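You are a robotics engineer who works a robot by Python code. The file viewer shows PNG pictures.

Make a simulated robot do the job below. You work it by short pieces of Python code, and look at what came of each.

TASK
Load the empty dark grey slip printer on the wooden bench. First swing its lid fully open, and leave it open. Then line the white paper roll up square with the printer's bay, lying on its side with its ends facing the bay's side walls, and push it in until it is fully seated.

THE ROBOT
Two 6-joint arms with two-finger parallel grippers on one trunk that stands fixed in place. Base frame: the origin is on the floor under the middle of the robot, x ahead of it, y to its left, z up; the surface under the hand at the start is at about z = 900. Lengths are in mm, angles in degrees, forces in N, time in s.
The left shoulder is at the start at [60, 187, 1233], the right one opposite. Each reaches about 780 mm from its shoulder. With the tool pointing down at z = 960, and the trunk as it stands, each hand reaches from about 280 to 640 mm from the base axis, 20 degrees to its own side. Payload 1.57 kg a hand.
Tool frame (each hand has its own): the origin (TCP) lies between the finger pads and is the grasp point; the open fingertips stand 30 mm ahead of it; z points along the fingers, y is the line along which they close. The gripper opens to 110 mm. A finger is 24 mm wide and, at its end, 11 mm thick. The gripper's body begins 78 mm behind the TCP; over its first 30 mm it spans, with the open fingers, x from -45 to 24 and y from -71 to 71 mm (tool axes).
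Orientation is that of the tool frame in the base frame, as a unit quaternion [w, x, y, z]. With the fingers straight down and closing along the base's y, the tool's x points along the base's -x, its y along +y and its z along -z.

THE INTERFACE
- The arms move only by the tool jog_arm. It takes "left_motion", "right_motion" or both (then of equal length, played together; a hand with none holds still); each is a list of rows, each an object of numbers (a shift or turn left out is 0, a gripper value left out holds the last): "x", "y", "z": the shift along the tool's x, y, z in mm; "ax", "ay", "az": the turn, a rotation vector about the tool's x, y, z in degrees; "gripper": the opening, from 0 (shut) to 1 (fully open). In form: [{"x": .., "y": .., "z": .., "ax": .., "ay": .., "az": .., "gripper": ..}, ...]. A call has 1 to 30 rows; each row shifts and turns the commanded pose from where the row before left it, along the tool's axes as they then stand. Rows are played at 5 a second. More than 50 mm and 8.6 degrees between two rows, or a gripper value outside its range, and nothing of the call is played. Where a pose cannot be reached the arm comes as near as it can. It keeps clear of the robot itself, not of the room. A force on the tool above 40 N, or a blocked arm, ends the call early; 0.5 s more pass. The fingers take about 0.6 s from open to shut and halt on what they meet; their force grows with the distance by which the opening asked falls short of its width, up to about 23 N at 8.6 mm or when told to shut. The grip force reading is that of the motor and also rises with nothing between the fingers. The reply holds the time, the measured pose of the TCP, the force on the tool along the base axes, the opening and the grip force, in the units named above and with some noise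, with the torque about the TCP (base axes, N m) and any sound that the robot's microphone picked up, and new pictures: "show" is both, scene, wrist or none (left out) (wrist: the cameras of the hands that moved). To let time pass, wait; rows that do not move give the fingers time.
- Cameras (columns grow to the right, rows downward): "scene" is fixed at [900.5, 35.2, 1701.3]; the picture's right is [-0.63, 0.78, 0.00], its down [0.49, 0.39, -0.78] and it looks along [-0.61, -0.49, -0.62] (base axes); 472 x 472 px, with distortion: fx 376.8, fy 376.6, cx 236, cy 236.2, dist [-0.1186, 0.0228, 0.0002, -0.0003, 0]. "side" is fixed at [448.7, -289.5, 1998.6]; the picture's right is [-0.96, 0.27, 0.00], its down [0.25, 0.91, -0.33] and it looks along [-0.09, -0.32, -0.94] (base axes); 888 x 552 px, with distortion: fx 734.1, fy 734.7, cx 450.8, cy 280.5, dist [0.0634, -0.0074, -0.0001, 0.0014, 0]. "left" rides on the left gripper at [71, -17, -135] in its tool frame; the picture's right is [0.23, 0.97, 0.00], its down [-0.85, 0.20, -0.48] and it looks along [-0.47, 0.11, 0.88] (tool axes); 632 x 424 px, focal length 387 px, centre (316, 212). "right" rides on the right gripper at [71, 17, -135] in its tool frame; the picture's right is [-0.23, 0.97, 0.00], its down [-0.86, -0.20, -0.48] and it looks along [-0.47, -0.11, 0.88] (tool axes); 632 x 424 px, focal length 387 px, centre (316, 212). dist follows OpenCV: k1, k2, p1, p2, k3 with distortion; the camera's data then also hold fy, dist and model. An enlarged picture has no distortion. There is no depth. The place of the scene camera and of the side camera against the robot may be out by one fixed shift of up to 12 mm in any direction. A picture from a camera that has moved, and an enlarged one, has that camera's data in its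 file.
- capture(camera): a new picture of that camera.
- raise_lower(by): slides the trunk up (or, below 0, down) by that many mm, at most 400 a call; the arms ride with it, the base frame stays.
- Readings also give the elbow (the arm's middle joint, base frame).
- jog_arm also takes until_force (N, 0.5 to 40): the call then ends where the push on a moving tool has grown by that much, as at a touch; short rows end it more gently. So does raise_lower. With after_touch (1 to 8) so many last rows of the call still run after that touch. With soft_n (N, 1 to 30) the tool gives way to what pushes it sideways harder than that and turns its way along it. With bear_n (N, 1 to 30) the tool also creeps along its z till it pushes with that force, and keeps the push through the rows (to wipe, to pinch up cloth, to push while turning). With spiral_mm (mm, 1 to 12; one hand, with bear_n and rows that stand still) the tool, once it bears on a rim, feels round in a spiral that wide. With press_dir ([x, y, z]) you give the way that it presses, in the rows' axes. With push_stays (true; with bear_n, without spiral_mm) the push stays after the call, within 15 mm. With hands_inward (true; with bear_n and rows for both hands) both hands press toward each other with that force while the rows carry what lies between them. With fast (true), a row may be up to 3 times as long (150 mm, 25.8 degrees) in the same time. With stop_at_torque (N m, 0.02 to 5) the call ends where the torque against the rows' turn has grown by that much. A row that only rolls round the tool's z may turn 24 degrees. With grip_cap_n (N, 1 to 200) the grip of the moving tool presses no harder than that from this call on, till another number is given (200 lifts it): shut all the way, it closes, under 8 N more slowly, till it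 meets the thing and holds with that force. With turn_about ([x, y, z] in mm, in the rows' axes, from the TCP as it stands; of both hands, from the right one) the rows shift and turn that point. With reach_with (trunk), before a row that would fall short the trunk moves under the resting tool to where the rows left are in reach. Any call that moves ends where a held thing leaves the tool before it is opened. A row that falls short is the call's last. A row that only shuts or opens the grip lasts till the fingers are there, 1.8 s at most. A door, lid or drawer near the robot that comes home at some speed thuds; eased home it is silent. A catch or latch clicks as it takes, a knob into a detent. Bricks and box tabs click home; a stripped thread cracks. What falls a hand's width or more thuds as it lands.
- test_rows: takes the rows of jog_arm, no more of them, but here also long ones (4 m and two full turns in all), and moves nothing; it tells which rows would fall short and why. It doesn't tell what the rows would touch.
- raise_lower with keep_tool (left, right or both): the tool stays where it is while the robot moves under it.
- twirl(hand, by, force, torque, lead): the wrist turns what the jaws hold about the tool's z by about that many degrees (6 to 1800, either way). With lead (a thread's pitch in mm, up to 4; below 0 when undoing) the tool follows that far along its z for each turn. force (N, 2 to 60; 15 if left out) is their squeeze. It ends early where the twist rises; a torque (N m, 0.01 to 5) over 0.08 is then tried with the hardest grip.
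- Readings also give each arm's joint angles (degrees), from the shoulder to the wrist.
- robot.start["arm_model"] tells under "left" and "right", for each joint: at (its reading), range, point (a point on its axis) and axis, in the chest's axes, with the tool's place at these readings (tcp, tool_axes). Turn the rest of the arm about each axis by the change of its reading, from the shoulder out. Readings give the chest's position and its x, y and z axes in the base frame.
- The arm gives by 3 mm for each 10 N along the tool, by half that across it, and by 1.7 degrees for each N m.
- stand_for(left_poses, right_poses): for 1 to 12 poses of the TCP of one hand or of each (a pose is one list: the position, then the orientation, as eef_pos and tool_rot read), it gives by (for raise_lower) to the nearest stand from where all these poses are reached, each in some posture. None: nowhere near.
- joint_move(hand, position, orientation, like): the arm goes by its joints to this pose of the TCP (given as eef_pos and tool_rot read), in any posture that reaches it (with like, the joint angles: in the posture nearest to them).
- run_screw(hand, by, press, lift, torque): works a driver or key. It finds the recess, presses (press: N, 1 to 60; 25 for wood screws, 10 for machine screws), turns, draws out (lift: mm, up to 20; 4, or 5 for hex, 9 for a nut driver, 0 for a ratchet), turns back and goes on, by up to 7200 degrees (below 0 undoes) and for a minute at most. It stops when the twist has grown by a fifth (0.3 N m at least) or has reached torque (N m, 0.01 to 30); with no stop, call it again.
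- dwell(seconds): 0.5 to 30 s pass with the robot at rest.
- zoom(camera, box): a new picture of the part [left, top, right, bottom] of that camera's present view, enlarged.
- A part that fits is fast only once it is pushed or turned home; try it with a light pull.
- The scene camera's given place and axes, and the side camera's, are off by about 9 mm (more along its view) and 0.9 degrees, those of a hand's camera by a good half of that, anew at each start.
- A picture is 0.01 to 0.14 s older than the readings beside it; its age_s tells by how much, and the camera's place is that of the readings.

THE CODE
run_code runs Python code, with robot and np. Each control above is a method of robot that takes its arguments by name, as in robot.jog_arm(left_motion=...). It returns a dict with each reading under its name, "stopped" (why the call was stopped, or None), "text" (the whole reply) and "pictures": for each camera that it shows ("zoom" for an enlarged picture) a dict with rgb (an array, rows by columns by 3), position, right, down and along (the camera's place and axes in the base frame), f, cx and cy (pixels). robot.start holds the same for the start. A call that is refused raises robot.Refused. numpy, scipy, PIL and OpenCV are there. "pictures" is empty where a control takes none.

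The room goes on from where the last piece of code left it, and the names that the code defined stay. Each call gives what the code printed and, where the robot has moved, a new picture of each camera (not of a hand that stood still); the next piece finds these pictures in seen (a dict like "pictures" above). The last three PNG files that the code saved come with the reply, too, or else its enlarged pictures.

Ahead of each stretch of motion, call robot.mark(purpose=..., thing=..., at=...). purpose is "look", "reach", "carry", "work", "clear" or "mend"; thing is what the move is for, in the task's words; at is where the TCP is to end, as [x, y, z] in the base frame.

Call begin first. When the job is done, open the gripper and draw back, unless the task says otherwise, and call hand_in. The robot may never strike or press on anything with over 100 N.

Request:
begin()

```text
The code runs in /workdir/runs/start0.
t: 0.0
left_eef_pos: [406.0, -25.1, 1338.3]
left_tool_rot: [0.0, -0.001, 1.0, 0.001]
left_force: [-0.8, 0.2, -0.1]
left_moment: [-0.02, -0.03, 0.02]
left_gripper_width: 110.0
left_finger_force: 0.1
left_joint angles: [-31.4, 33.9, 0.0, 32.7, 0.0, 113.4, 31.4]
left_elbow: [216.0, 89.7, 1450.9]
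right_eef_pos: [171.8, -521.7, 1231.5]
right_tool_rot: [0.0, 0.0, 1.0, 0.001]
right_force: [0.5, 0.3, -0.5]
right_moment: [0.01, 0.02, -0.01]
right_gripper_width: 109.9
right_finger_force: 0.1
right_joint angles: [71.6, 13.4, 0.0, 90.4, 0.0, 76.2, -71.6]
right_elbow: [89.0, -281.8, 1504.9]
trunk travel left (down, up): [-761.0, 229.0]
chest position: [1.0, -2.0, 1232.6]
chest axes: [[1.0, 0.0004, -0.0005], [-0.0004, 1.0, 0.0015], [0.0005, -0.0015, 1.0]]
at 0 s; pictures: scene, right, left, side
```

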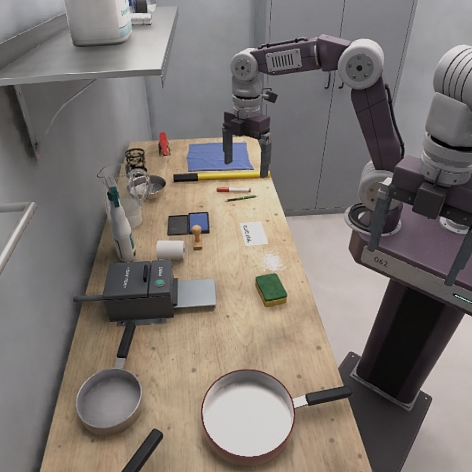

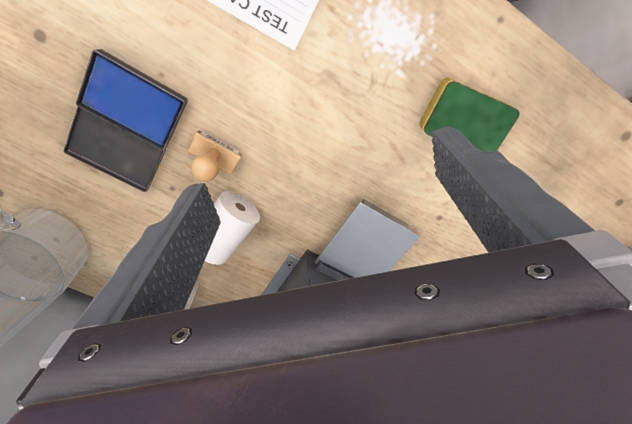

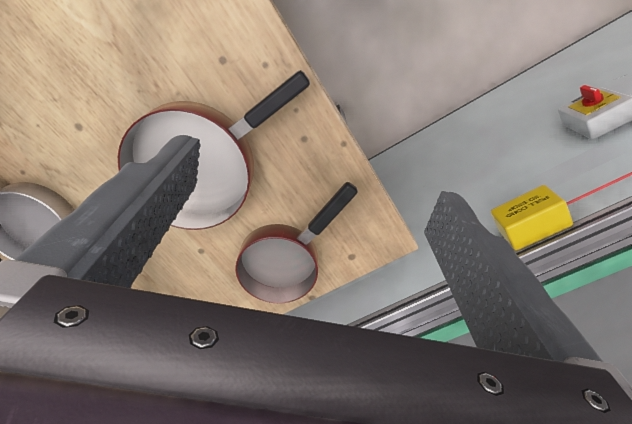

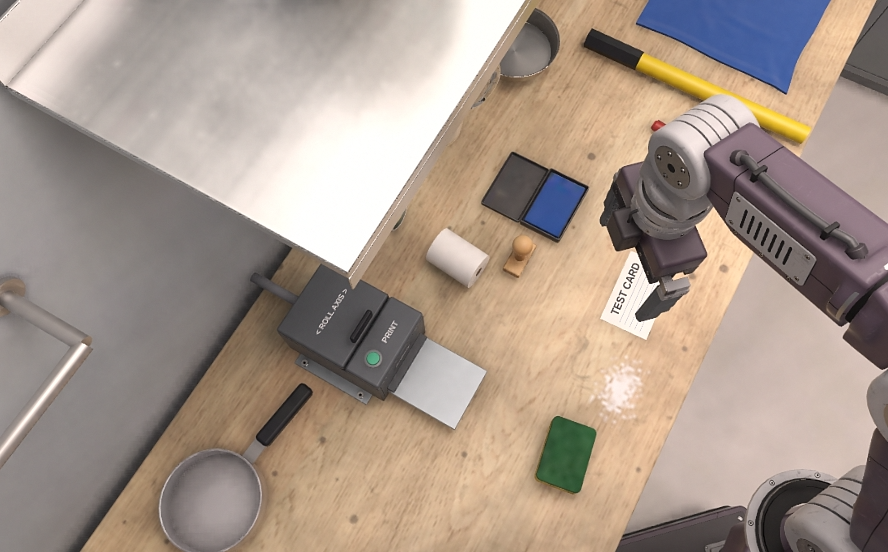

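```python
from PIL import Image
import json
print(robot.start.keys())
print(robot.start['arm_model'])
for k,v in robot.start['pictures'].items():
    print(k,{a:b for a,b in v.items() if a!='rgb'})
z1=robot.zoom(camera='side',box=[240,230,510,440])
z2=robot.zoom(camera='scene',box=[65,215,235,345])
z3=robot.zoom(camera='right',box=[180,130,430,310])
for z in (z1,z2,z3):
    print({a:b for a,b in z['pictures']['zoom'].items() if a!='rgb'}, z['pictures']['zoom']['rgb'].shape)
```

```text
dict_keys(['stopped', 'text', 't', 'left_eef_pos', 'left_tool_rot', 'left_force', 'left_moment', 'left_gripper_width', 'left_finger_force', 'left_joint angles', 'left_elbow', 'right_eef_pos', 'right_tool_rot', 'right_force', 'right_moment', 'right_gripper_width', 'right_finger_force', 'right_joint angles', 'right_elbow', 'trunk travel left (down, up)', 'chest position', 'chest axes', 'pictures', 'arm_model'])
{'left': {'at': [-31.37, 33.86, 0.0, 32.7, -0.02, 113.4, 31.45], 'range': [[-129.0, 129.0], [-18.0, 155.0], [0.0, 0.0], [2.0, 147.0], [-164.0, 164.0], [-55.0, 115.0], [-172.0, 172.0]], 'point': [[59.4, 189.0, -99.9], [59.4, 189.2, 0.1], [100.1, 164.4, 71.3], [218.9, 92.2, 218.9], [270.5, 60.8, 281.6], [404.3, -20.7, 349.8], [404.4, -20.8, 279.8]], 'axis': [[-0.0005, 0.0015, 1.0], [0.5205, 0.8539, -0.001], [0.0, 0.0, 0.0], [0.5205, 0.8539, -0.001], [-0.7832, 0.477, -0.3988], [0.5204, 0.8539, -0.0007], [-0.0013, 0.0016, 1.0]], 'slides': [False, False, False, False, False, False, False], 'tcp': [404.6, -21.1, 106.8], 'tool_axes': [[-1.0, -0.0016, -0.0013], [-0.0016, 1.0, -0.0016], [0.0013, -0.0016, -1.0]]}, 'right': {'at': [71.59, 13.41, 0.0, 90.39, -0.01, 76.17, -71.58], 'range': [[-129.0, 129.0], [-18.0, 155.0], [0.0, 0.0], [2.0, 147.0], [-164.0, 164.0], [-55.0, 115.0], [-172.0, 172.0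]], 'point': [[59.4, -185.7, -99.4], [59.4, -185.6, 0.6], [65.6, -204.3, 84.0], [90.4, -278.8, 271.0], [117.6, -360.5, 284.3], [170.1, -518.0, 243.8], [170.1, -518.1, 173.8]], 'axis': [[0.0005, -0.0015, -1.0], [0.9488, 0.3159, 0.0], [0.0, 0.0, 0.0], [0.9488, 0.3159, 0.0], [0.3069, -0.9218, -0.237], [0.9488, 0.3159, -0.0002], [0.0005, -0.002, -1.0]], 'slides': [False, False, False, False, False, False, False], 'tcp': [170.2, -518.5, 0.8], 'tool_axes': [[-1.0, 0.0, -0.0005], [0.0, 1.0, -0.002], [0.0005, -0.002, -1.0]]}}
scene {'position': array([ 900.5,   35.2, 1701.3]), 'right': array([-0.6279,  0.7783,  0.    ]), 'down': array([ 0.4857,  0.3918, -0.7814]), 'along': array([-0.6082, -0.4906, -0.624 ]), 'f': 376.8, 'cx': 236.0, 'cy': 236.2, 'fy': 376.6, 'dist': array([-0.1186,  0.0228,  0.0002, -0.0003,  0.    ]), 'model': 'radial', 'age_s': 0.104}
right {'position': array([ 101. , -505.4, 1365.9]), 'right': array([2.269e-01, 9.739e-01, 6.000e-04]), 'down': array([ 0.856 , -0.1997,  0.4769]), 'along': array([ 0.4646, -0.1077, -0.8789]), 'f': 387.2, 'cx': 316.0, 'cy': 212.0, 'age_s': 0.088}
left {'position': array([ 334.7,  -41.6, 1472.5]), 'right': array([-0.2303,  0.9731,  0.0015]), 'down': array([0.8548, 0.2015, 0.4783]), 'along': array([ 0.4651,  0.1114, -0.8782]), 'f': 387.2, 'cx': 316.0, 'cy': 212.0, 'age_s': 0.089}
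side {'position': array([ 448.7, -289.5, 1998.6]), 'right': array([-0.9631,  0.269 ,  0.    ]), 'down': array([ 0.2536,  0.9081, -0.3332]), 'along': array([-0.0896, -0.3209, -0.9429]), 'f': 734.1, 'cx': 450.8, 'cy': 280.5, 'fy': 734.7, 'dist': array([ 0.0634, -0.0074, -0.0001,  0.0014,  0.    ]), 'model': 'radial', 'age_s': 0.097}
{'position': array([ 448.7, -289.5, 1998.6]), 'right': array([-0.9631,  0.269 ,  0.    ]), 'down': array([ 0.2536,  0.9081, -0.3332]), 'along': array([-0.0896, -0.3209, -0.9429]), 'f': 1927.0, 'cx': 641.9, 'cy': 132.2, 'age_s': 0.097} (549, 888, 3)
{'position': array([ 900.5,   35.2, 1701.3]), 'right': array([-0.6279,  0.7783,  0.    ]), 'down': array([ 0.4857,  0.3918, -0.7814]), 'along': array([-0.6082, -0.4906, -0.624 ]), 'f': 1010.0, 'cx': 474.5, 'cy': 114.0, 'age_s': 0.104} (472, 472, 3)
{'position': array([ 101. , -505.4, 1365.9]), 'right': array([2.269e-01, 9.739e-01, 6.000e-04]), 'down': array([ 0.856 , -0.1997,  0.4769]), 'along': array([ 0.4646, -0.1077, -0.8789]), 'f': 912.2, 'cx': 341.9, 'cy': 193.2, 'age_s': 0.088} (424, 632, 3)
at 0 s; pictures: 002_zoom.png, 003_zoom.png, 004_zoom.png
```

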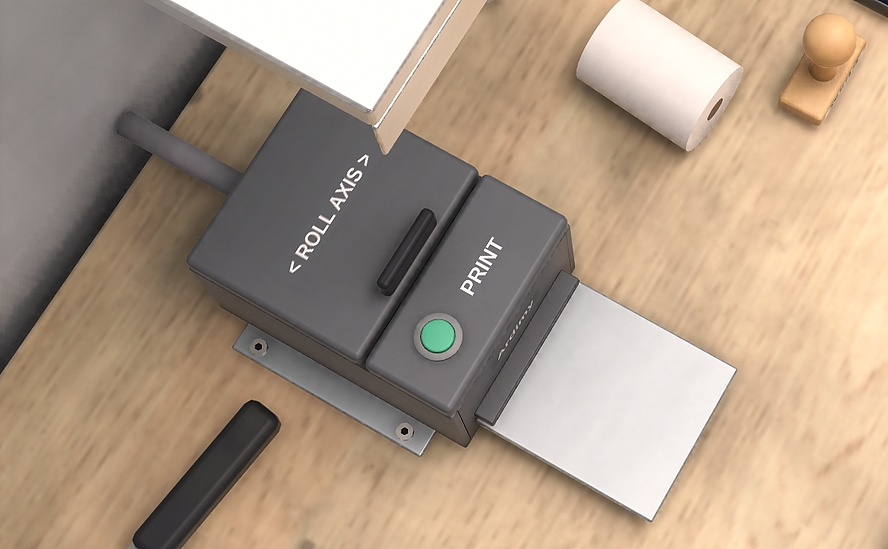

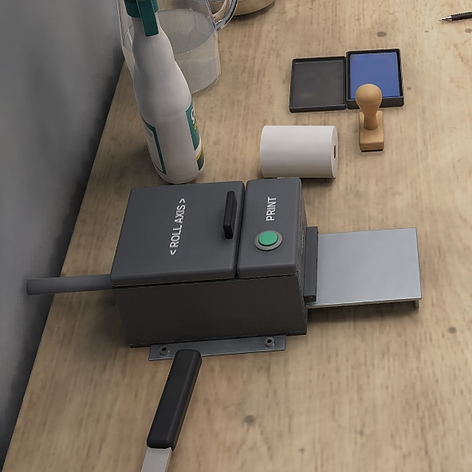

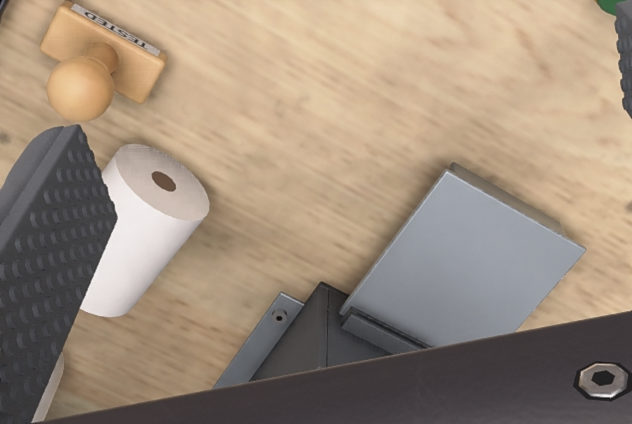

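```python
import cv2
from scipy.spatial.transform import Rotation as Rot
def ray(cam,u,v):
    if 'dist' in cam and cam.get('dist') is not None:
        K=np.array([[cam['f'],0,cam['cx']],[0,cam.get('fy',cam['f']),cam['cy']],[0,0,1]])
        p=cv2.undistortPoints(np.array([[[u,v]]],float),K,np.array(cam['dist']))[0,0]
        x,y=p
    else:
        x=(u-cam['cx'])/cam['f']; y=(v-cam['cy'])/cam['f']
    d=cam['along']+x*cam['right']+y*cam['down']
    return np.array(cam['position'],float),d/np.linalg.norm(d)
def onz(cam,u,v,z):
    o,d=ray(cam,u,v); return o+d*(z-o[2])/d[2]
def tri(*obs):
    A=np.zeros((3,3));b=np.zeros(3);rs=[]
    for cam,u,v in obs:
        o,d=ray(cam,u,v);M=np.eye(3)-np.outer(d,d);A+=M;b+=M@o;rs.append((o,M))
    p=np.linalg.solve(A,b)
    return p,[round(float(np.linalg.norm(M@(p-o))),1) for o,M in rs]
def proj(cam,p):
    q=np.array(p,float)-cam['position']
    x=q@cam['right']/(q@cam['along']);y=q@cam['down']/(q@cam['along'])
    if 'dist' in cam:
        k1,k2,p1,p2,k3=cam['dist'];r2=x*x+y*y;s=1+k1*r2+k2*r2*r2
        x,y=x*s+2*p1*x*y+p2*(r2+2*x*x),y*s+p1*(r2+2*y*y)+2*p2*x*y
    return np.array([cam['cx']+cam['f']*x,cam['cy']+cam.get('fy',cam['f'])*y])
np.set_printoptions(precision=1,suppress=True)
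S1=z1['pictures']['zoom'];C1=z2['pictures']['zoom'];R1=z3['pictures']['zoom']
S2=robot.zoom(camera='side',box=[270,285,430,385])['pictures']['zoom']
C2=robot.zoom(camera='scene',box=[95,250,180,335])['pictures']['zoom']
C3=robot.zoom(camera='scene',box=[140,215,220,295])['pictures']['zoom']
```

```text
at 0 s; pictures: 005_zoom.png, 006_zoom.png, 007_zoom.png
```

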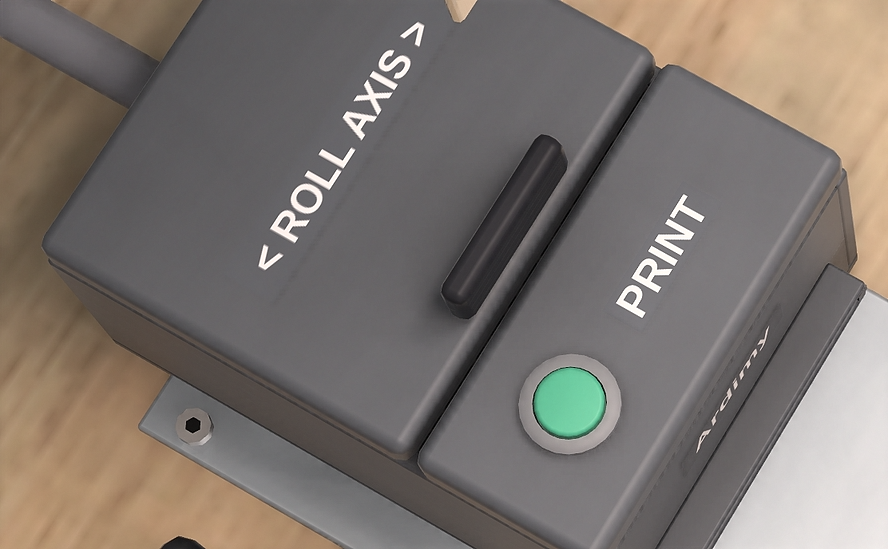

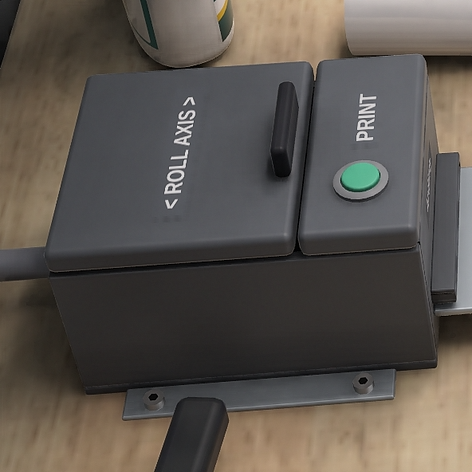

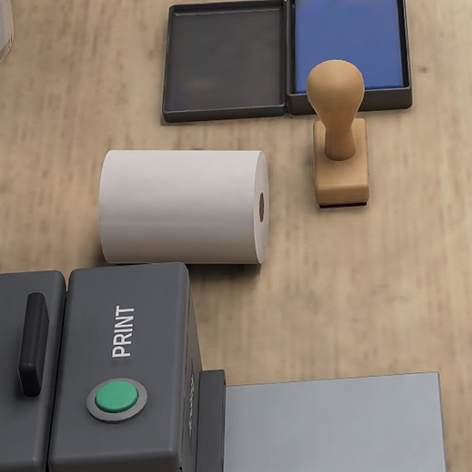

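```python
pts={
'button':[(S2,569,402),(C2,361,176)],
'screw_back':[(S2,193,425),(C2,153,398)],
'screw_front':[(S1,404.5,431),(C2,363,382)],
'lid_back_near':[(S2,45,243),(C2,47,257)],
'lid_front_near':[(S2,405,447),(C2,293,240)],
'lid_front_far':[(S2,649,50),(C2,311,64)],
'lid_back_far':[(S1,302,89),(C2,88,77)],
'front_far':[(S2,836,153),(C2,423,56)],
'handle_near_top':[(S2,452,297),(C2,280,149)],
'handle_far_top':[(S2,547,140),(C2,286,84)],
'tray_far':[(S1,737,369),(C1,416,228),(R1,447,169)],
'tray_near':[(S1,651,520),(C1,421,297),(R1,586,250)],
'roll_hole':[(S1,716,108),(C3,262,207),(R1,164,181)],
'stamp':[(S1,829,40),(C3,335,87),(R1,80,88)],
'lt':[(S2,262,268),(C2,170,208)],
'gt':[(S2,422,25),(C2,190,98)],
}
P={}
for k,o in pts.items():
    P[k],e=tri(*o);print(k,P[k],e)
for k in ['tray_far','tray_near','roll_hole','stamp']:
    o=pts[k]
    print(k,tri(o[0],o[1]),tri(o[0],o[2]),tri(o[1],o[2]))
```

```text
button [ 489.9 -549.7  999.1] [1.5, 1.5]
screw_back [ 597.5 -599.3  896.5] [3.1, 3.1]
screw_front [ 525.8 -527.4  895.8] [1.9, 1.9]
lid_back_near [ 612.2 -630.7  990.1] [3.3, 3.3]
lid_front_near [ 533.  -552.   988.9] [1.2, 1.2]
lid_front_far [ 447.4 -637.4  991.9] [1.0, 1.0]
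lid_back_far [ 530.6 -706.2 1002.2] [3.4, 3.4]
front_far [ 407.1 -596.4  992.5] [0.6, 0.6]
handle_near_top [ 511.3 -579.8 1015.2] [1.8, 1.8]
handle_far_top [ 478.8 -613.9 1014.2] [1.8, 1.8]
tray_far [ 333.8 -502.3  922.3] [1.8, 1.1, 1.8]
tray_near [ 403.6 -433.8  922. ] [1.8, 1.1, 1.9]
roll_hole [ 302.9 -654.5  928.2] [3.0, 2.0, 3.1]
stamp [ 231.5 -666.3  960.7] [2.2, 1.3, 2.7]
lt [ 558.6 -607.2  995. ] [2.8, 2.8]
gt [ 504.4 -660.3  995.6] [2.9, 2.9]
tray_far (array([ 332.4, -504.7,  918.8]), [0.1, 0.1]) (array([ 332.7, -501.9,  925.6]), [1.4, 1.4]) (array([ 334.6, -501.4,  922.2]), [1.0, 1.0])
tray_near (array([ 402.6, -435.9,  918.6]), [0.1, 0.1]) (array([ 402.3, -433.7,  924.7]), [1.4, 1.4]) (array([ 404.3, -432.9,  921.9]), [1.1, 1.1])
roll_hole (array([ 300.5, -659. ,  923.4]), [0.9, 0.9]) (array([ 301.4, -652.3,  932.9]), [2.5, 2.5]) (array([ 304.4, -653.3,  927.9]), [2.0, 2.0])
stamp (array([ 229.8, -669.5,  958.1]), [0.4, 0.4]) (array([ 230.9, -664.9,  963.1]), [2.3, 2.3]) (array([ 232.3, -665.1,  960.7]), [1.7, 1.7])
at 0 s; pictures: none, as the robot has not moved
```

```python
C4=robot.zoom(camera='scene',box=[0,0,200,200])['pictures']['zoom']
S4=robot.zoom(camera='side',box=[320,170,540,310])['pictures']['zoom']
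C5=robot.zoom(camera='scene',box=[80,160,200,280])['pictures']['zoom']
```

```text
at 0 s; pictures: 008_zoom.png, 009_zoom.png, 010_zoom.png
```

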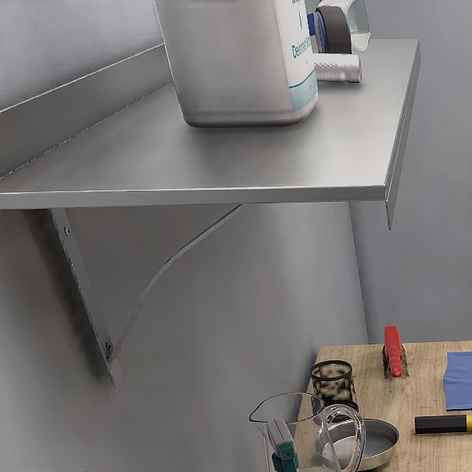

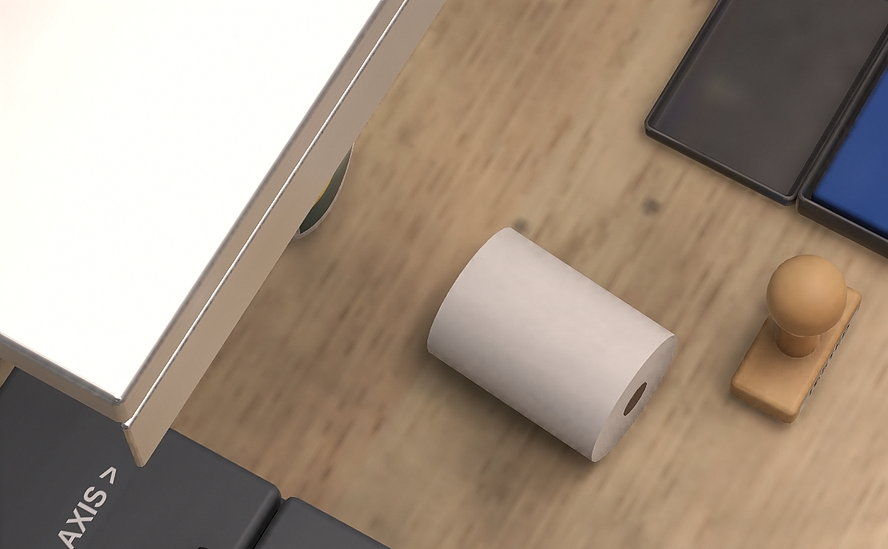

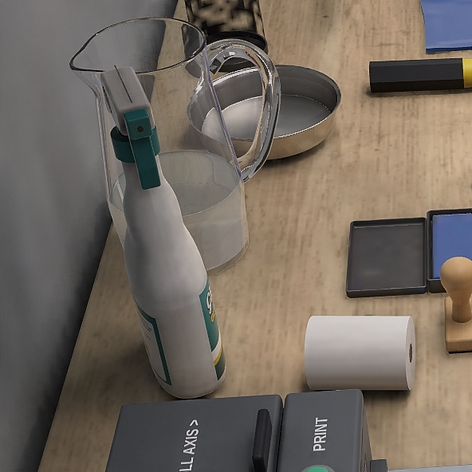

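```python
print('shelf top corner',tri((S4,120,403),(C4,385,187)))
print('shelf lip bottom',tri((S4,141,466),(C4,390,230)))
sc=tri((S4,120,403),(C4,385,187))[0]
SD=robot.start['pictures']['side'];SC=robot.start['pictures']['scene']
print('shelf edge',onz(S4,383,0,sc[2]),onz(C4,419,40,sc[2]),'back',onz(SD,10,88,sc[2]))
print('bench back edge',onz(SD,85,548,900),onz(SD,290,250,900),'front',onz(SD,615,550,900),onz(SD,870,10,900))
print('bottle base',onz(C5,190,375,900),onz(S4,325,215,900))
print('roll corners',[onz(S4,u,v,928) for u,v in [(508,228),(430,350),(676,338),(597,461)]])
print('stamp base',[onz(S4,u,v,915) for u,v in [(733,385),(792,418),(860,293)]])
```

```text
shelf top corner (array([ 470.6, -471.4, 1536.8]), [1.1, 1.1])
shelf lip bottom (array([ 471.1, -471. , 1504.9]), [1.0, 1.0])
shelf edge [ 407.3 -532.9 1536.8] [ -190.7 -1122.5  1536.8] back [ 670.1 -672.6 1536.8]
bench back edge [ 936.5 -422.4  900. ] [ 579.2 -782.9  900. ] front [ 231.5 -219.5  900. ] [-505.  -952.3  900. ]
bottle base [ 419.7 -805.1  900. ] [ 398.6 -778.3  900. ]
roll corners [array([ 330.1, -740.4,  928. ]), array([ 374.1, -697.9,  928. ]), array([ 278.4, -676.5,  928. ]), array([ 323.1, -635.3,  928. ])]
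stamp base [array([ 260.1, -655.7,  915. ]), array([ 241.6, -636. ,  915. ]), array([ 199. , -679.9,  915. ])]
at 0 s; pictures: none, as the robot has not moved
```

```python
F1=robot.zoom(camera='right',box=[90,170,290,330])['pictures']['zoom']
F2=robot.zoom(camera='right',box=[400,115,600,260])['pictures']['zoom']
F3=robot.zoom(camera='scene',box=[205,90,290,185])['pictures']['zoom']
```

```text
at 0 s; pictures: 011_zoom.png, 012_zoom.png, 013_zoom.png
```

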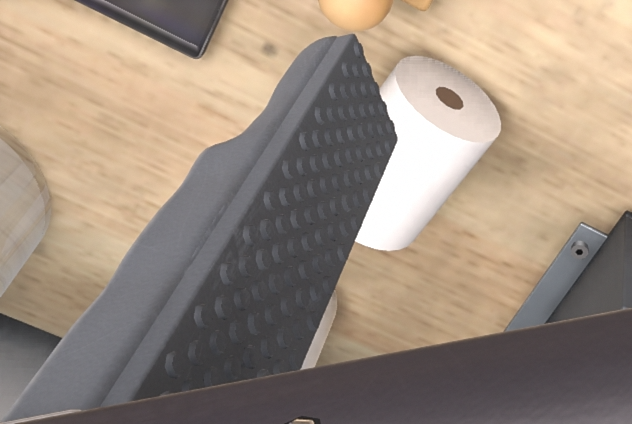

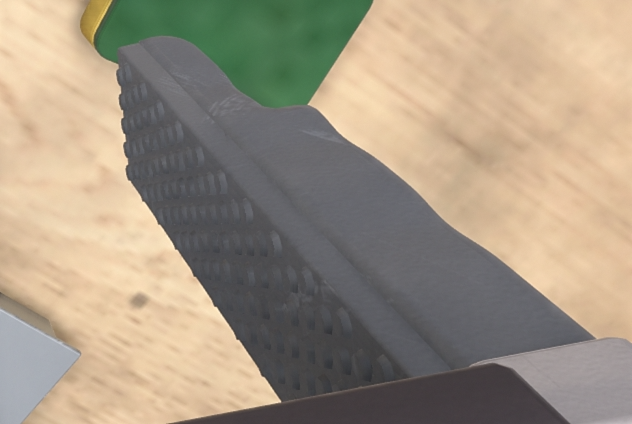

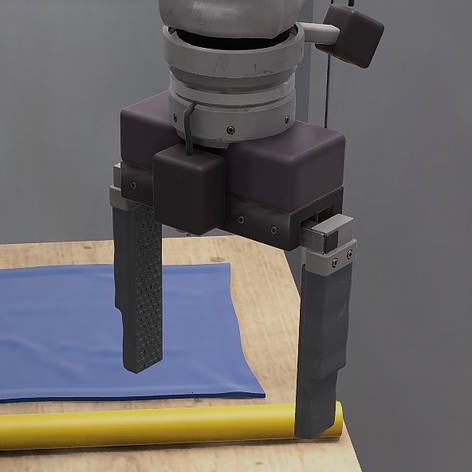

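```python
def q2R(q): return Rot.from_quat([q[1],q[2],q[3],q[0]]).as_matrix()
def R2q(R):
    x,y,z,w=Rot.from_matrix(R).as_quat(); return [w,x,y,z]
st=robot.start
p0=np.array(st['right_eef_pos']);R0=q2R(st['right_tool_rot'])
for cam,nm in ((F1,'F1'),(F2,'F2'),(F3,'F3'),(SD,'side')):
    print(nm,[proj(cam,p0+R0@np.array([x,y,30])) for y in (-56,56) for x in (12,-12)])
am=st['arm_model']['right']
AX=np.array(am['axis']);PT=np.array(am['point']);AT=np.array(am['at']);RG=np.array(am['range'])
def fk(q,chest=None,cax=None):
    chest=np.array(st['chest position']) if chest is None else np.array(chest)
    C=np.array(st['chest axes']).T
    R=np.eye(3);t=np.zeros(3);js=[]
    for i in range(7):
        js.append(chest+C@(R@PT[i]+t))
        if np.linalg.norm(AX[i])<.5: continue
        Ri=Rot.from_rotvec(AX[i]*np.radians(q[i]-AT[i])).as_matrix()
        t=t+R@(PT[i]-Ri@PT[i]);R=R@Ri
    return chest+C@(R@np.array(am['tcp'])+t),C@R@np.array(am['tool_axes']).T,js
from scipy.optimize import least_squares
idx=[0,1,3,4,5,6]
def ik(p,R,q0=AT,chest=None):
    def f(x):
        q=np.zeros(7);q[idx]=x;pp,RR,_=fk(q,chest)
        return np.r_[pp-p,300*Rot.from_matrix(RR@R.T).as_rotvec()]
    x0=np.clip(np.array(q0)[idx],RG[idx,0]+.01,RG[idx,1]-.01)
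    s=least_squares(f,x0,bounds=(RG[idx,0],RG[idx,1]))
    q=np.zeros(7);q[idx]=s.x
    return q,np.linalg.norm(s.fun)
print(fk(AT)[0])
# printer frame from side cam on plane
for z in (995,):
    cs=[onz(S2,45,243,z),onz(S2,405,450,z),onz(S2,650,50,z),onz(S1,302,89,z)]
    print(cs)
    for i in range(4):
        d=cs[(i+1)%4]-cs[i];print(np.linalg.norm(d),np.degrees(np.arctan2(d[1],d[0])))
    cs=[onz(C2,46,257,z),onz(C2,295,240,z),onz(C2,311,63,z),onz(C2,88,76,z)]
    print(cs)
    for i in range(4):
        d=cs[(i+1)%4]-cs[i];print(np.linalg.norm(d),np.degrees(np.arctan2(d[1],d[0])))
F4=robot.zoom(camera='side',box=[580,170,720,335])['pictures']['zoom']
print([proj(F4,p0+R0@np.array([x,y,30])) for y in (-66,-56,56,66) for x in (12,-12)])
print([proj(F3,p0+R0@np.array([x,y,30])) for y in (-66,-56,56,66) for x in (12,-12)])
```

```text
F1 [array([323.7,  33.1]), array([372.1, 148.1]), array([ 968.4, -109.1]), array([979.8,  22.7])]
F2 [array([-581.9,  197.3]), array([-528.5,  324.2]), array([129.4,  40.4]), array([142. , 185.9])]
F3 [array([158.8, 362. ]), array([132.5, 377.2]), array([314.5, 421.1]), array([289., 438.])]
side [array([621. , 221.7]), array([601.6, 226.8]), array([655.3, 309.1]), array([635.1, 314.6])]
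[ 171.4 -520.4 1232.5]
[array([ 609. , -626.5,  995. ]), array([ 531.8, -548.7,  995. ]), array([ 446.5, -635.5,  995. ]), array([ 528.7, -706.5,  995. ])]
109.60697930223175 134.74361538388274
121.72141452780401 -134.53018359253963
108.70949830841562 -40.821690849632596
113.3063715806087 44.90532119531469
[array([ 616.3, -629.5,  995. ]), array([ 536.2, -547.2,  995. ]), array([ 449.3, -636. ,  995. ]), array([ 528.1, -717.8,  995. ])]
114.82527518906777 134.221083743301
124.18693716043377 -134.39020930843097
113.566278859324 -46.101094692375284
124.8013046159329 45.02402095435572
[array([339.8, 147.5]), array([276. , 164.1]), array([349.4, 172.3]), array([285.5, 189. ]), array([462.7, 463. ]), array([396.2, 481.2]), array([473.3, 490.2]), array([406.6, 508.5])]
[array([145.7, 357. ]), array([119.3, 372.1]), array([158.8, 362. ]), array([132.5, 377.2]), array([314.5, 421.1]), array([289., 438.]), array([329.2, 426.7]), array([303.8, 443.8])]
at 0 s; pictures: 014_zoom.png
```

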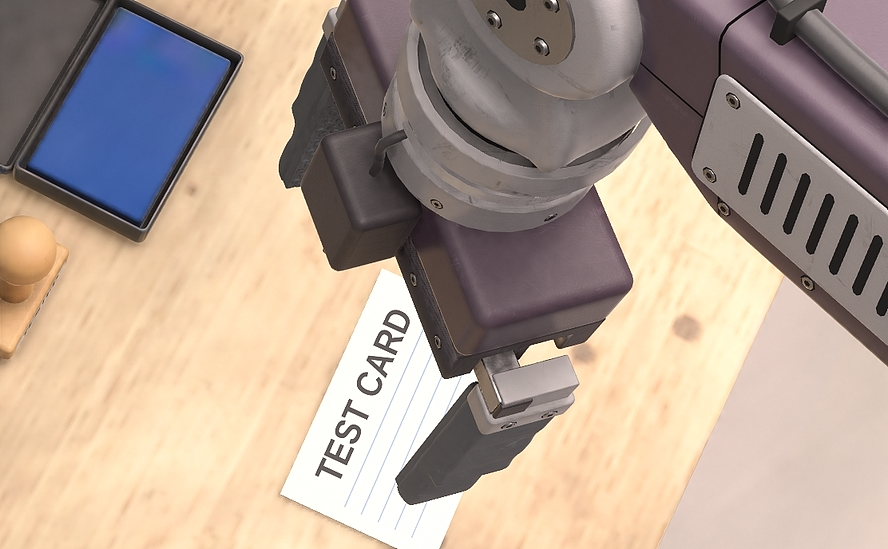

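```python
yaw=np.radians(-45.)
U=np.array([np.cos(yaw),np.sin(yaw),0]);V=np.array([-np.sin(yaw),np.cos(yaw),0]);Z=np.array([0,0,1.])
def Rp(phi):
    c,s=np.cos(np.radians(phi)),np.sin(np.radians(phi))
    z=c*U-s*Z;y=V;return np.c_[np.cross(y,z),y,z]
cmd={'p':p0.copy(),'R':R0.copy()}
def rows_for(poses,grips=None,frm=None):
    p,R=(cmd['p'],cmd['R']) if frm is None else frm;rows=[]
    for i,(pn,Rn) in enumerate(poses):
        d=R.T@(pn-p);a=np.degrees(Rot.from_matrix(R.T@Rn).as_rotvec())
        r=dict(x=float(d[0]),y=float(d[1]),z=float(d[2]),ax=float(a[0]),ay=float(a[1]),az=float(a[2]))
        if grips is not None and grips[i] is not None: r['gripper']=float(grips[i])
        rows.append(r);p,R=pn,Rn
    return rows
def line(p1,R1,n,frm=None,ease=True,via=None):
    p,R=(cmd['p'],cmd['R']) if frm is None else frm
    rv=Rot.from_matrix(R.T@R1).as_rotvec();out=[]
    for i in range(1,n+1):
        s=i/n
        if ease: s=0.4*s+0.6*(3*s*s-2*s**3)
        pp=p+(p1-p)*s if via is None else (1-s)**2*p+2*s*(1-s)*via+s*s*p1
        out.append((pp,R@Rot.from_rotvec(rv*s).as_matrix()))
    return out
def show(r):
    p=np.array(r['right_eef_pos']);R=q2R(r['right_tool_rot']);F=np.array(r['right_force'])
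    print('t',r['t'],'stopped',r['stopped'],'pos',p,'err',p-cmd['p'],'rot err',np.degrees(Rot.from_matrix(R@cmd['R'].T).as_rotvec()))
    print(' F(u,v,z)',np.array([F@U,F@V,F[2]]),'M',r['right_moment'],'w',r['right_gripper_width'],'ff',r['right_finger_force'],'q',r['right_joint angles'])
    extra=[l for l in r['text'].split('\n') if not l.startswith(('left_','right_','chest','trunk','t:'))]
    print(' ',extra)
def go(poses,grips=None,**kw):
    global last
    r=robot.jog_arm(right_motion=rows_for(poses,grips),**kw)
    cmd['p'],cmd['R']=poses[-1][0].copy(),poses[-1][1].copy()
    show(r);last=r
    if r['stopped']:
        cmd['p']=np.array(r['right_eef_pos']);cmd['R']=q2R(r['right_tool_rot'])
    return r
rib=np.array([496.,-597,995.])
hinge=rib+101*U-9*Z
def lidpose(th,phi,h=15,e=4,t=12,dr=0):
    Rl=Rot.from_rotvec(V*np.radians(th)).as_matrix()
    piv=hinge+Rl@(rib+h*Z-dr*U-hinge)
    R=Rp(phi)
    return piv-R@np.array([12-e,0,30-t]),R
for th,phi in [(0,30),(0,35),(0,45),(30,40),(60,45),(60,55),(80,48),(90,45),(90,48),(95,42),(95,45),(100,40),(100,42),(110,35)]:
    p,R=lidpose(th,phi);q,e=ik(p,R,[45,50,0,60,0,20,0]);print(th,phi,p,q,round(e,1))
```

```text
0 30 [ 487.8 -588.8 1025.9] [ 42.2  55.    0.  103.6   3.9 -38.7  -1.6] 0.0
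0 35 [ 488.8 -589.8 1026.9] [ 42.3  53.1   0.  100.9   4.6 -29.1  -2.5] 0.0
0 45 [ 491.  -592.  1028.4] [42.5 51.6  0.  92.5 11.2 -9.2 -9.2] 0.0
30 40 [ 507.9 -608.9 1075. ] [ 42.6  48.6   0.   89.6  12.9  -8.5 -11.2] 0.0
60 45 [ 541.4 -642.4 1103.9] [42.9 55.4  0.  63.5 -5.5 16.2  6.8] 0.0
60 55 [ 543.7 -644.7 1104.8] [43.  65.   0.  36.9 -1.7 43.1  2.9] 0.0
80 48 [ 567.4 -668.4 1108.4] [43.1 72.6  0.  24.4 -2.  41.   3. ] 0.0
90 45 [ 579.4 -680.4 1105.4] [43.1 78.8  0.  14.2 -2.1 41.7  2.9] 3.8
90 48 [ 580.1 -681.1 1105.7] [43.1 78.2  0.  14.2 -1.8 44.3  2.7] 13.0
95 42 [ 584.9 -685.9 1102.5] [43.1 80.   0.  14.2 -2.4 37.6  3.2] 2.3
95 45 [ 585.5 -686.5 1102.9] [43.1 79.3  0.  14.2 -2.  40.4  2.9] 11.0
100 40 [ 590.4 -691.4 1099. ] [43.1 81.1  0.  14.2 -2.6 34.4  3.4] 3.8
100 42 [ 590.9 -691.9 1099.3] [43.1 80.6  0.  14.2 -2.4 36.3  3.2] 9.4
110 35 [ 600.6 -701.6 1089.6] [43.1 83.9  0.  14.2 -3.5 26.6  4.2] 4.9
at 0 s; pictures: none, as the robot has not moved
```

```python
pg,Rg=lidpose(0,58,h=13.5,e=3.8,t=9)
pre=pg-45*Rg[:,2]
path=line(pre,Rg,14,via=(p0+pre)/2+np.array([20,0,10]))
q=AT
for p,R in path:
    q,e=ik(p,R,q);js=fk(q)[2];print(p,q,round(e,1),'wrist',js[5],'to shelf front',round((sc-js[5])@U))
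t=robot.test_rows(right_motion=rows_for(path));print(t['text'])
robot.mark(purpose='reach',thing='lid of the slip printer',at=[float(x) for x in pg])
r=go(path,list(np.linspace(1,76/110,15)[1:]))
```

```text
[ 184.6 -523.8 1226.1] [ 70.4  14.5   0.   90.3   1.   74.4 -69. ] 0.0 wrist [ 179.8 -522.2 1469.1] to shelf front 170
[ 202.6 -526.7 1218.4] [ 68.7  15.5   0.   90.8   2.2  71.7 -65.4] 0.0 wrist [ 191.2 -521.9 1461.1] to shelf front 162
[ 224.7 -530.4 1208.7] [ 66.6  16.8   0.   91.3   3.6  68.2 -60.9] 0.0 wrist [ 205.2 -521.3 1450.7] to shelf front 152
[ 249.9 -534.6 1197.1] [ 64.2  18.4   0.   91.8   5.1  63.8 -56. ] 0.0 wrist [ 221.3 -520.  1438. ] to shelf front 142
[ 277.2 -539.3 1184.1] [ 61.7  20.4   0.   92.2   6.5  58.8 -50.6] 0.0 wrist [ 239.  -518.1 1423.2] to shelf front 131
[ 305.5 -544.3 1170. ] [ 59.   22.7   0.   92.6   7.7  53.2 -45. ] 0.0 wrist [ 257.8 -515.4 1406.5] to shelf front 119
[ 334.  -549.4 1155.2] [ 56.3  25.3   0.   92.6   8.6  47.3 -39.2] 0.0 wrist [ 277.1 -512.  1388.4] to shelf front 108
[ 361.8 -554.6 1140. ] [ 53.7  28.3   0.   92.3   9.   41.4 -33.2] 0.0 wrist [ 296.6 -508.  1369.4] to shelf front 97
[ 388.1 -559.6 1124.9] [ 51.1  31.5   0.   91.6   8.7  35.7 -27. ] 0.0 wrist [ 315.6 -503.8 1350. ] to shelf front 87
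[ 412.3 -564.2 1110.3] [ 48.8  34.7   0.   90.5   7.7  30.5 -20.4] 0.0 wrist [ 333.8 -499.4 1331. ] to shelf front 77
[ 433.8 -568.5 1096.9] [ 46.7  37.9   0.   89.1   5.6  26.  -13.5] 0.0 wrist [ 350.5 -495.2 1313.1] to shelf front 68
[ 452.  -572.2 1085.2] [45.  40.9  0.  87.4  2.7 22.5 -6.4] 0.0 wrist [ 365.  -491.4 1297.2] to shelf front 60
[ 466.3 -575.1 1075.6] [43.6 43.5  0.  85.8 -0.8 19.9  0.4] 0.0 wrist [ 376.8 -488.3 1284.2] to shelf front 54
[ 476.2 -577.2 1068.8] [42.6 45.3  0.  84.5 -4.1 18.3  5.9] 0.0 wrist [ 385.2 -486.1 1274.9] to shelf front 50
every row is in reach
t 4.2 stopped None pos [ 477.2 -577.  1069.6] err [1.  0.2 0.8] rot err [-0.3  0.2  0. ]
 F(u,v,z) [0.6 0.1 0. ] M [-0.01, -0.01, 0.01] w 74.9 ff 0.0 q [42.4, 44.6, 0.0, 85.2, -5.1, 18.2, 6.8]
  ["right joints allow a turn about the tool's z of: [160.0, -180.0]"]
at 4 s; pictures: scene, right, side
```

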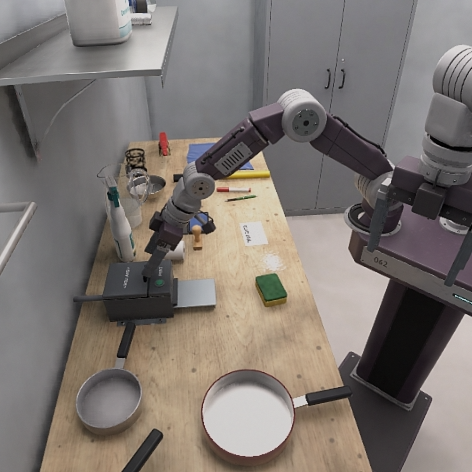

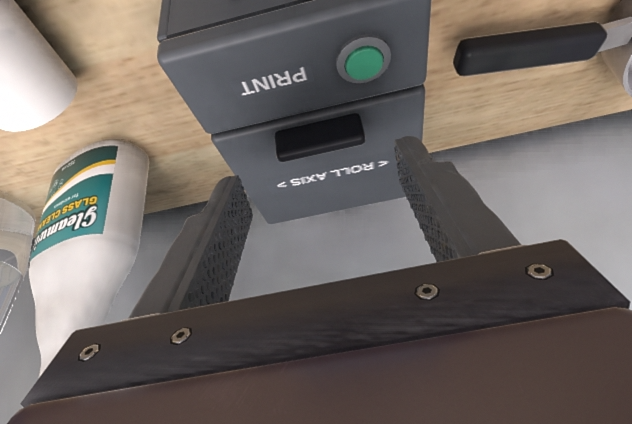

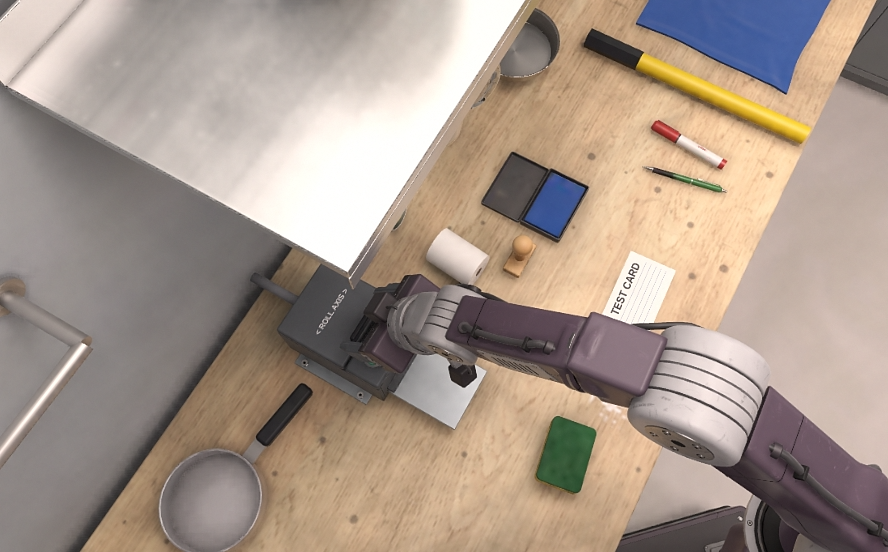

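```python
pA=np.array(r['right_eef_pos']);RA=q2R(r['right_tool_rot']);WA=seen['right']
A1=robot.zoom(camera='right',box=[150,20,450,230])['pictures']['zoom']
A2=robot.zoom(camera='scene',box=[95,240,180,325])['pictures']['zoom']
A3=robot.zoom(camera='side',box=[270,280,430,380])['pictures']['zoom']
for cam in (A1,A2,A3):
    print([proj(cam,pA+RA@np.array([x,y,30])) for y in (-48,-38,38,48) for x in (12,-12)])
print([ (k,proj(A1,P[k])) for k in P])
```

```text
[array([146.5, 320.3]), array([180.3, 407.2]), array([187.4, 311.2]), array([218.9, 399.1]), array([514.1, 238.5]), array([527.3, 334.7]), array([559.4, 228.4]), array([569.9, 325.8])]
[array([329.4,  69. ]), array([284.3,  52.6]), array([328.1,  82.3]), array([282.7,  65.8]), array([317.7, 190.1]), array([269.3, 173.8]), array([316.3, 205.3]), array([267.4, 189. ])]
[array([652.7,  98.4]), array([578.1,  44.3]), array([632.1, 131.7]), array([557. ,  77.8]), array([471.1, 391.2]), array([392.9, 338.3]), array([449.4, 426.1]), array([370.8, 373.5])]
[('button', array([434.3,  74.9])), ('screw_back', array([516.4, 106.9])), ('screw_front', array([ 513.8, -159.3])), ('lid_back_near', array([540.7, 343.1])), ('lid_front_near', array([546.2, 121.6])), ('lid_front_far', array([119.4, 229. ])), ('lid_back_far', array([264.8, 420.4])), ('front_far', array([ 4.6, 60.4])), ('handle_near_top', array([435.6, 235.9])), ('handle_far_top', array([262.5, 273.7])), ('tray_far', array([ -352.4, -1067.2])), ('tray_near', array([  378.7, -1382.4])), ('roll_hole', array([-488.3, -111.1])), ('stamp', array([-1101.3,  -165. ])), ('lt', array([482.7, 282.1])), ('gt', array([260.3, 329.7]))]
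at 4 s; pictures: 018_zoom.png, 019_zoom.png, 020_zoom.png
```

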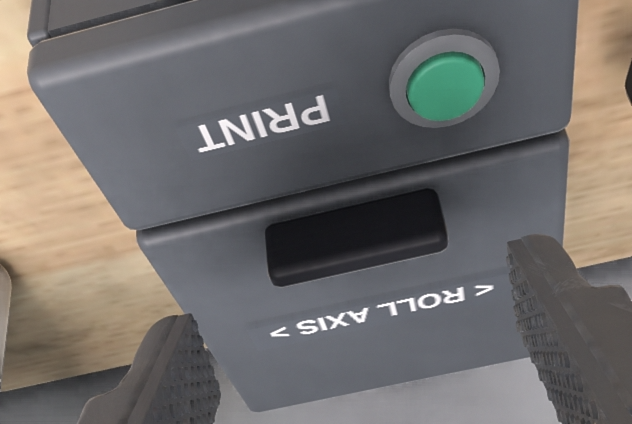

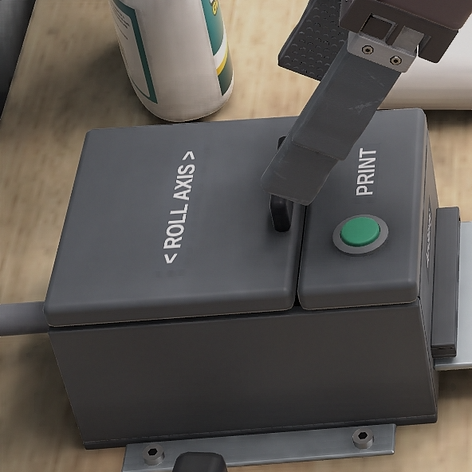

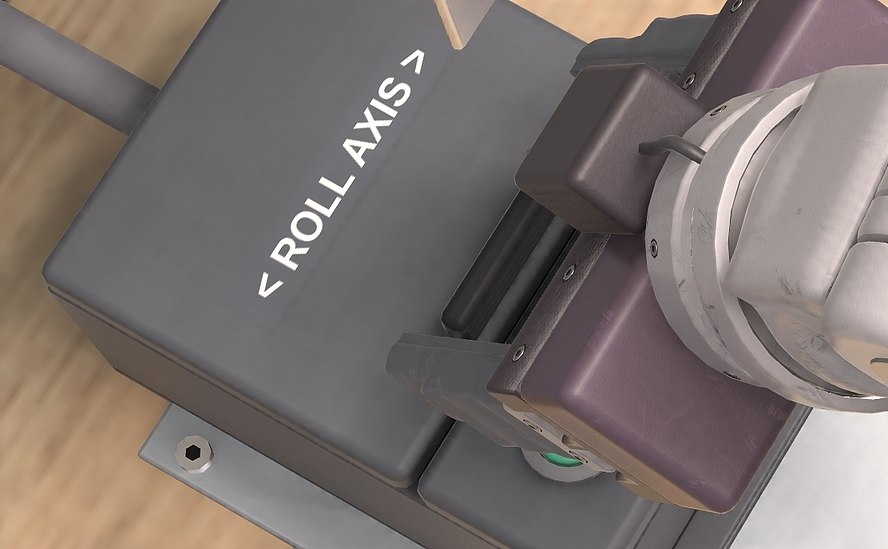

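```python
def tag(c,kind,R=None): c['kind']=kind;c['Rt']=R;return c
for c in (S1,S2,S4,F4,A3,SD): tag(c,'side')
for c in (C1,C2,C3,C4,C5,F3,A2,SC): tag(c,'scene')
for c in (R1,F1,F2): tag(c,'right',R0)
for c in (A1,WA): tag(c,'right',RA)
KI={'side':0,'scene':1,'right':2}
CAL=np.zeros(18)
def fix(c,cal=None):
    cal=CAL if cal is None else cal
    k=KI[c['kind']];dt=cal[6*k:6*k+3];dr=np.radians(cal[6*k+3:6*k+6])
    if c['kind']=='right': dt=c['Rt']@dt;dr=c['Rt']@dr
    M=Rot.from_rotvec(dr).as_matrix();o=dict(c)
    o['position']=c['position']+dt
    for a in ('right','down','along'): o[a]=M@c[a]
    return o
feat={
'button':[(S2,569,402,1),(C2,361,175.5,1),(A1,447,90,1.5)],
'lt':[(S2,262,269,1),(C2,171,208.5,1),(A1,493,286,1)],
'gt':[(S2,422,24,1),(C2,190,97.5,1),(A1,271,335,1)],
'Pb':[(S2,643,318,1),(C2,370,141,1),(A1,325,95,1)],
'Pt':[(S2,616,302,1),(C2,357,141,1),(A1,330,122,1)],
'T':[(S2,685,195,1),(C2,359,94,1),(A1,199,152,1)],
'screw_back':[(S2,193,425,1),(C2,153,398,1)],
'screw_front':[(S1,404.5,431,1),(C2,363,382,1)],
'tray_far':[(S1,737,369,1),(C3,439,372,1),(R1,447,169,1)],
'tray_near':[(S1,651,520,1),(C1,421,297,1),(R1,586,250,1)],
'roll_hole':[(S4,635.5,399,1),(C3,262,207,1),(R1,164,181,1)],
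'stamp':[(S4,806,295,1),(C3,335,87,1),(R1,80,89,1)],
'shelf':[(S4,141,466,3),(C4,390,230,2)],
}
known=[(F1,p0+R0@[12,-55,30],353,35,8),(F1,p0+R0@[-12,-55,30],397,140,8),(F2,p0+R0@[12,55,30],119,49,8),(F2,p0+R0@[-12,55,30],127,180,8),
(A1,pA+RA@[12,-37.5,30],192,313,5),(A1,pA+RA@[-12,-37.5,30],221,392,5),(A1,pA+RA@[12,37.5,30],507,242,5),(A1,pA+RA@[-12,37.5,30],517,328,5),
(F3,p0+R0@[12,-55,30],163,360,3),(F3,p0+R0@[-12,-55,30],137,373,3),(F4,p0+R0@[-12,55,30],396,481,4),(F4,p0+R0@[-12,-55,30],286,188,4),
(A3,pA+RA@[-12,37.5,30],402,334,4),(A3,pA+RA@[-12,-37.5,30],570,72,4),(A2,pA+RA@[-12,-37.5,30],278,64,3),(A2,pA+RA@[-12,37.5,30],263,175,3)]
names=list(feat)
def res(x):
    cal=x[:18];X=x[18:].reshape(-1,3);o=[]
    for k,p in zip(names,X):
        for c,u,v,s in feat[k]: o+=list((proj(fix(c,cal),p)-[u,v])/s)
    for c,p,u,v,s in known: o+=list((proj(fix(c,cal),p)-[u,v])/s)
    o+=list(cal/np.array([8,8,10,.6,.6,.6]*2+[3,3,4,.35,.35,.35]))
    return np.array(o)
x0=np.r_[np.zeros(18),np.concatenate([tri(*[o[:3] for o in feat[k]])[0] for k in names])]
s=least_squares(res,x0);CAL=s.x[:18]
np.set_printoptions(precision=2);print(CAL.reshape(3,6),np.sqrt(np.mean(s.fun**2)));np.set_printoptions(precision=1)
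print(s.fun)
O=np.array([531.,-631,0])
def uvz(p): d=np.array(p)-O;return np.array([d@U,d@V,d[2]])
def W(u,v,z): return O+u*U+v*V+z*Z
for k,p in zip(names,s.x[18:].reshape(-1,3)): print(k,p,uvz(p))
def T(*obs):
    p,e=tri(*[(fix(c),u,v) for c,u,v in obs]);return uvz(p),e
print('rib near top',T((S2,452,297),(C2,279,147),(A1,443,243)))
print('rib far top',T((S2,547,140),(C2,286,85),(A1,275,280)))
```

```text
[[ -1.62  -0.6    5.68   0.14  -0.25  -0.05]
 [ -4.45  -7.3  -14.92  -0.13   0.41   0.01]
 [  3.79   1.26  -6.12   0.15  -0.4    0.38]] 0.6274861171798332
[ 0.8  0.  -0.8  0.5  0.4  0.4  0.6  0.  -0.7  0.3  0.2  0.2 -0.3 -0.4
  0.7 -0.4  0.4 -0.5 -1.7  0.3  2.  -0.4 -0.8 -0.   0.2  0.2 -1.1 -0.6
  0.  -0.3 -0.5 -0.9  1.6  0.1  0.5 -0.2 -0.1 -0.1  0.2  0.   0.2  0.1
 -0.2 -0.   1.  -0.1 -0.7  0.3  0.3  0.2  0.4 -0.1 -0.2  0.4  0.   0.3
 -0.1  0.4 -0.2 -0.3 -0.2 -0.2  0.3  0.5 -0.3  0.  -0.5  0.2  0.2  0.1
 -0.5 -0.1 -1.2 -0.3 -0.9  0.3 -1.1 -0.5 -0.4  0.5  0.9 -0.4  1.3  0.7
 -0.1 -0.3  0.6  1.  -0.1 -0.4 -0.3  0.3 -0.1 -1.1  0.3  0.7  0.8 -0.1
 -1.1  1.3 -0.4  1.  -0.  -0.1 -0.2 -0.1  0.6  0.2 -0.4 -0.1 -0.6 -0.9
 -1.5 -0.2  0.7  0.   1.3  0.4 -1.5  0.4 -1.1  1.1]
button [ 491.2 -546.7 1004.5] [ -87.8   31.4 1004.5]
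lt [ 559.1 -603.1 1000.3] [   0.1   39.6 1000.3]
gt [ 504.8 -656.7 1000.7] [  -0.3  -36.7 1000.7]
Pb [ 468.6 -564.2 1000. ] [ -91.4    3.1 1000. ]
Pt [ 473.8 -569.9 1000.6] [ -83.7    2.7 1000.6]
T [ 449.9 -593.1 1000.3] [ -84.2  -30.6 1000.3]
screw_back [ 597.5 -593.7  907. ] [ 20.7  73.4 907. ]
screw_front [ 527.1 -522.8  906.6] [-79.3  73.8 906.6]
tray_far [ 335.1 -501.9  926.7] [-229.8  -47.2  926.7]
tray_near [ 405.5 -433.4  927.1] [-228.5   50.9  927.1]
roll_hole [ 303.8 -654.4  930.6] [-144.1 -177.2  930.6]
stamp [ 231.9 -667.   962. ] [-186.  -236.9  962. ]
shelf [ 471.4 -474.5 1496.7] [-152.8   68.5 1496.7]
rib near top (array([ -51.5,   24.5, 1019.8]), [0.8, 0.6, 0.6])
rib far top (array([ -50.3,  -22.1, 1017.7]), [0.4, 0.5, 0.2])
at 4 s; pictures: none, as the robot has not moved
```

```python
def box_edges(u0,u1,v0,v1,z0,z1):
    c=[(u,v,z) for u in (u0,u1) for v in (v0,v1) for z in (z0,z1)]
    return [(np.array(a),np.array(b)) for i,a in enumerate(c) for b in c[i+1:] if sum(x!=y for x,y in zip(a,b))==1]
def overlay(cam,edges,name,sc=2):
    im=cv2.resize(cam['rgb'],None,fx=sc,fy=sc,interpolation=cv2.INTER_CUBIC).copy();c=fix(cam)
    im=(255*(im/255.)**0.7).astype(np.uint8)
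    for a,b in edges:
        pa=proj(c,W(*a))*sc;pb=proj(c,W(*b))*sc
        cv2.line(im,tuple(int(round(x)) for x in pa),tuple(int(round(x)) for x in pb),(255,0,0),1,cv2.LINE_AA)
    Image.fromarray(im).save(name)
E=box_edges(-59,53,-60,62,990,1000)+box_edges(-54.5,-46.5,-24,26,1000,1020)
overlay(A1,E,'o1.png',1.5);overlay(C2,E,'o2.png');overlay(S2,E,'o3.png',1)
```

```text
at 4 s; pictures: o1.png, o2.png, o3.png
```

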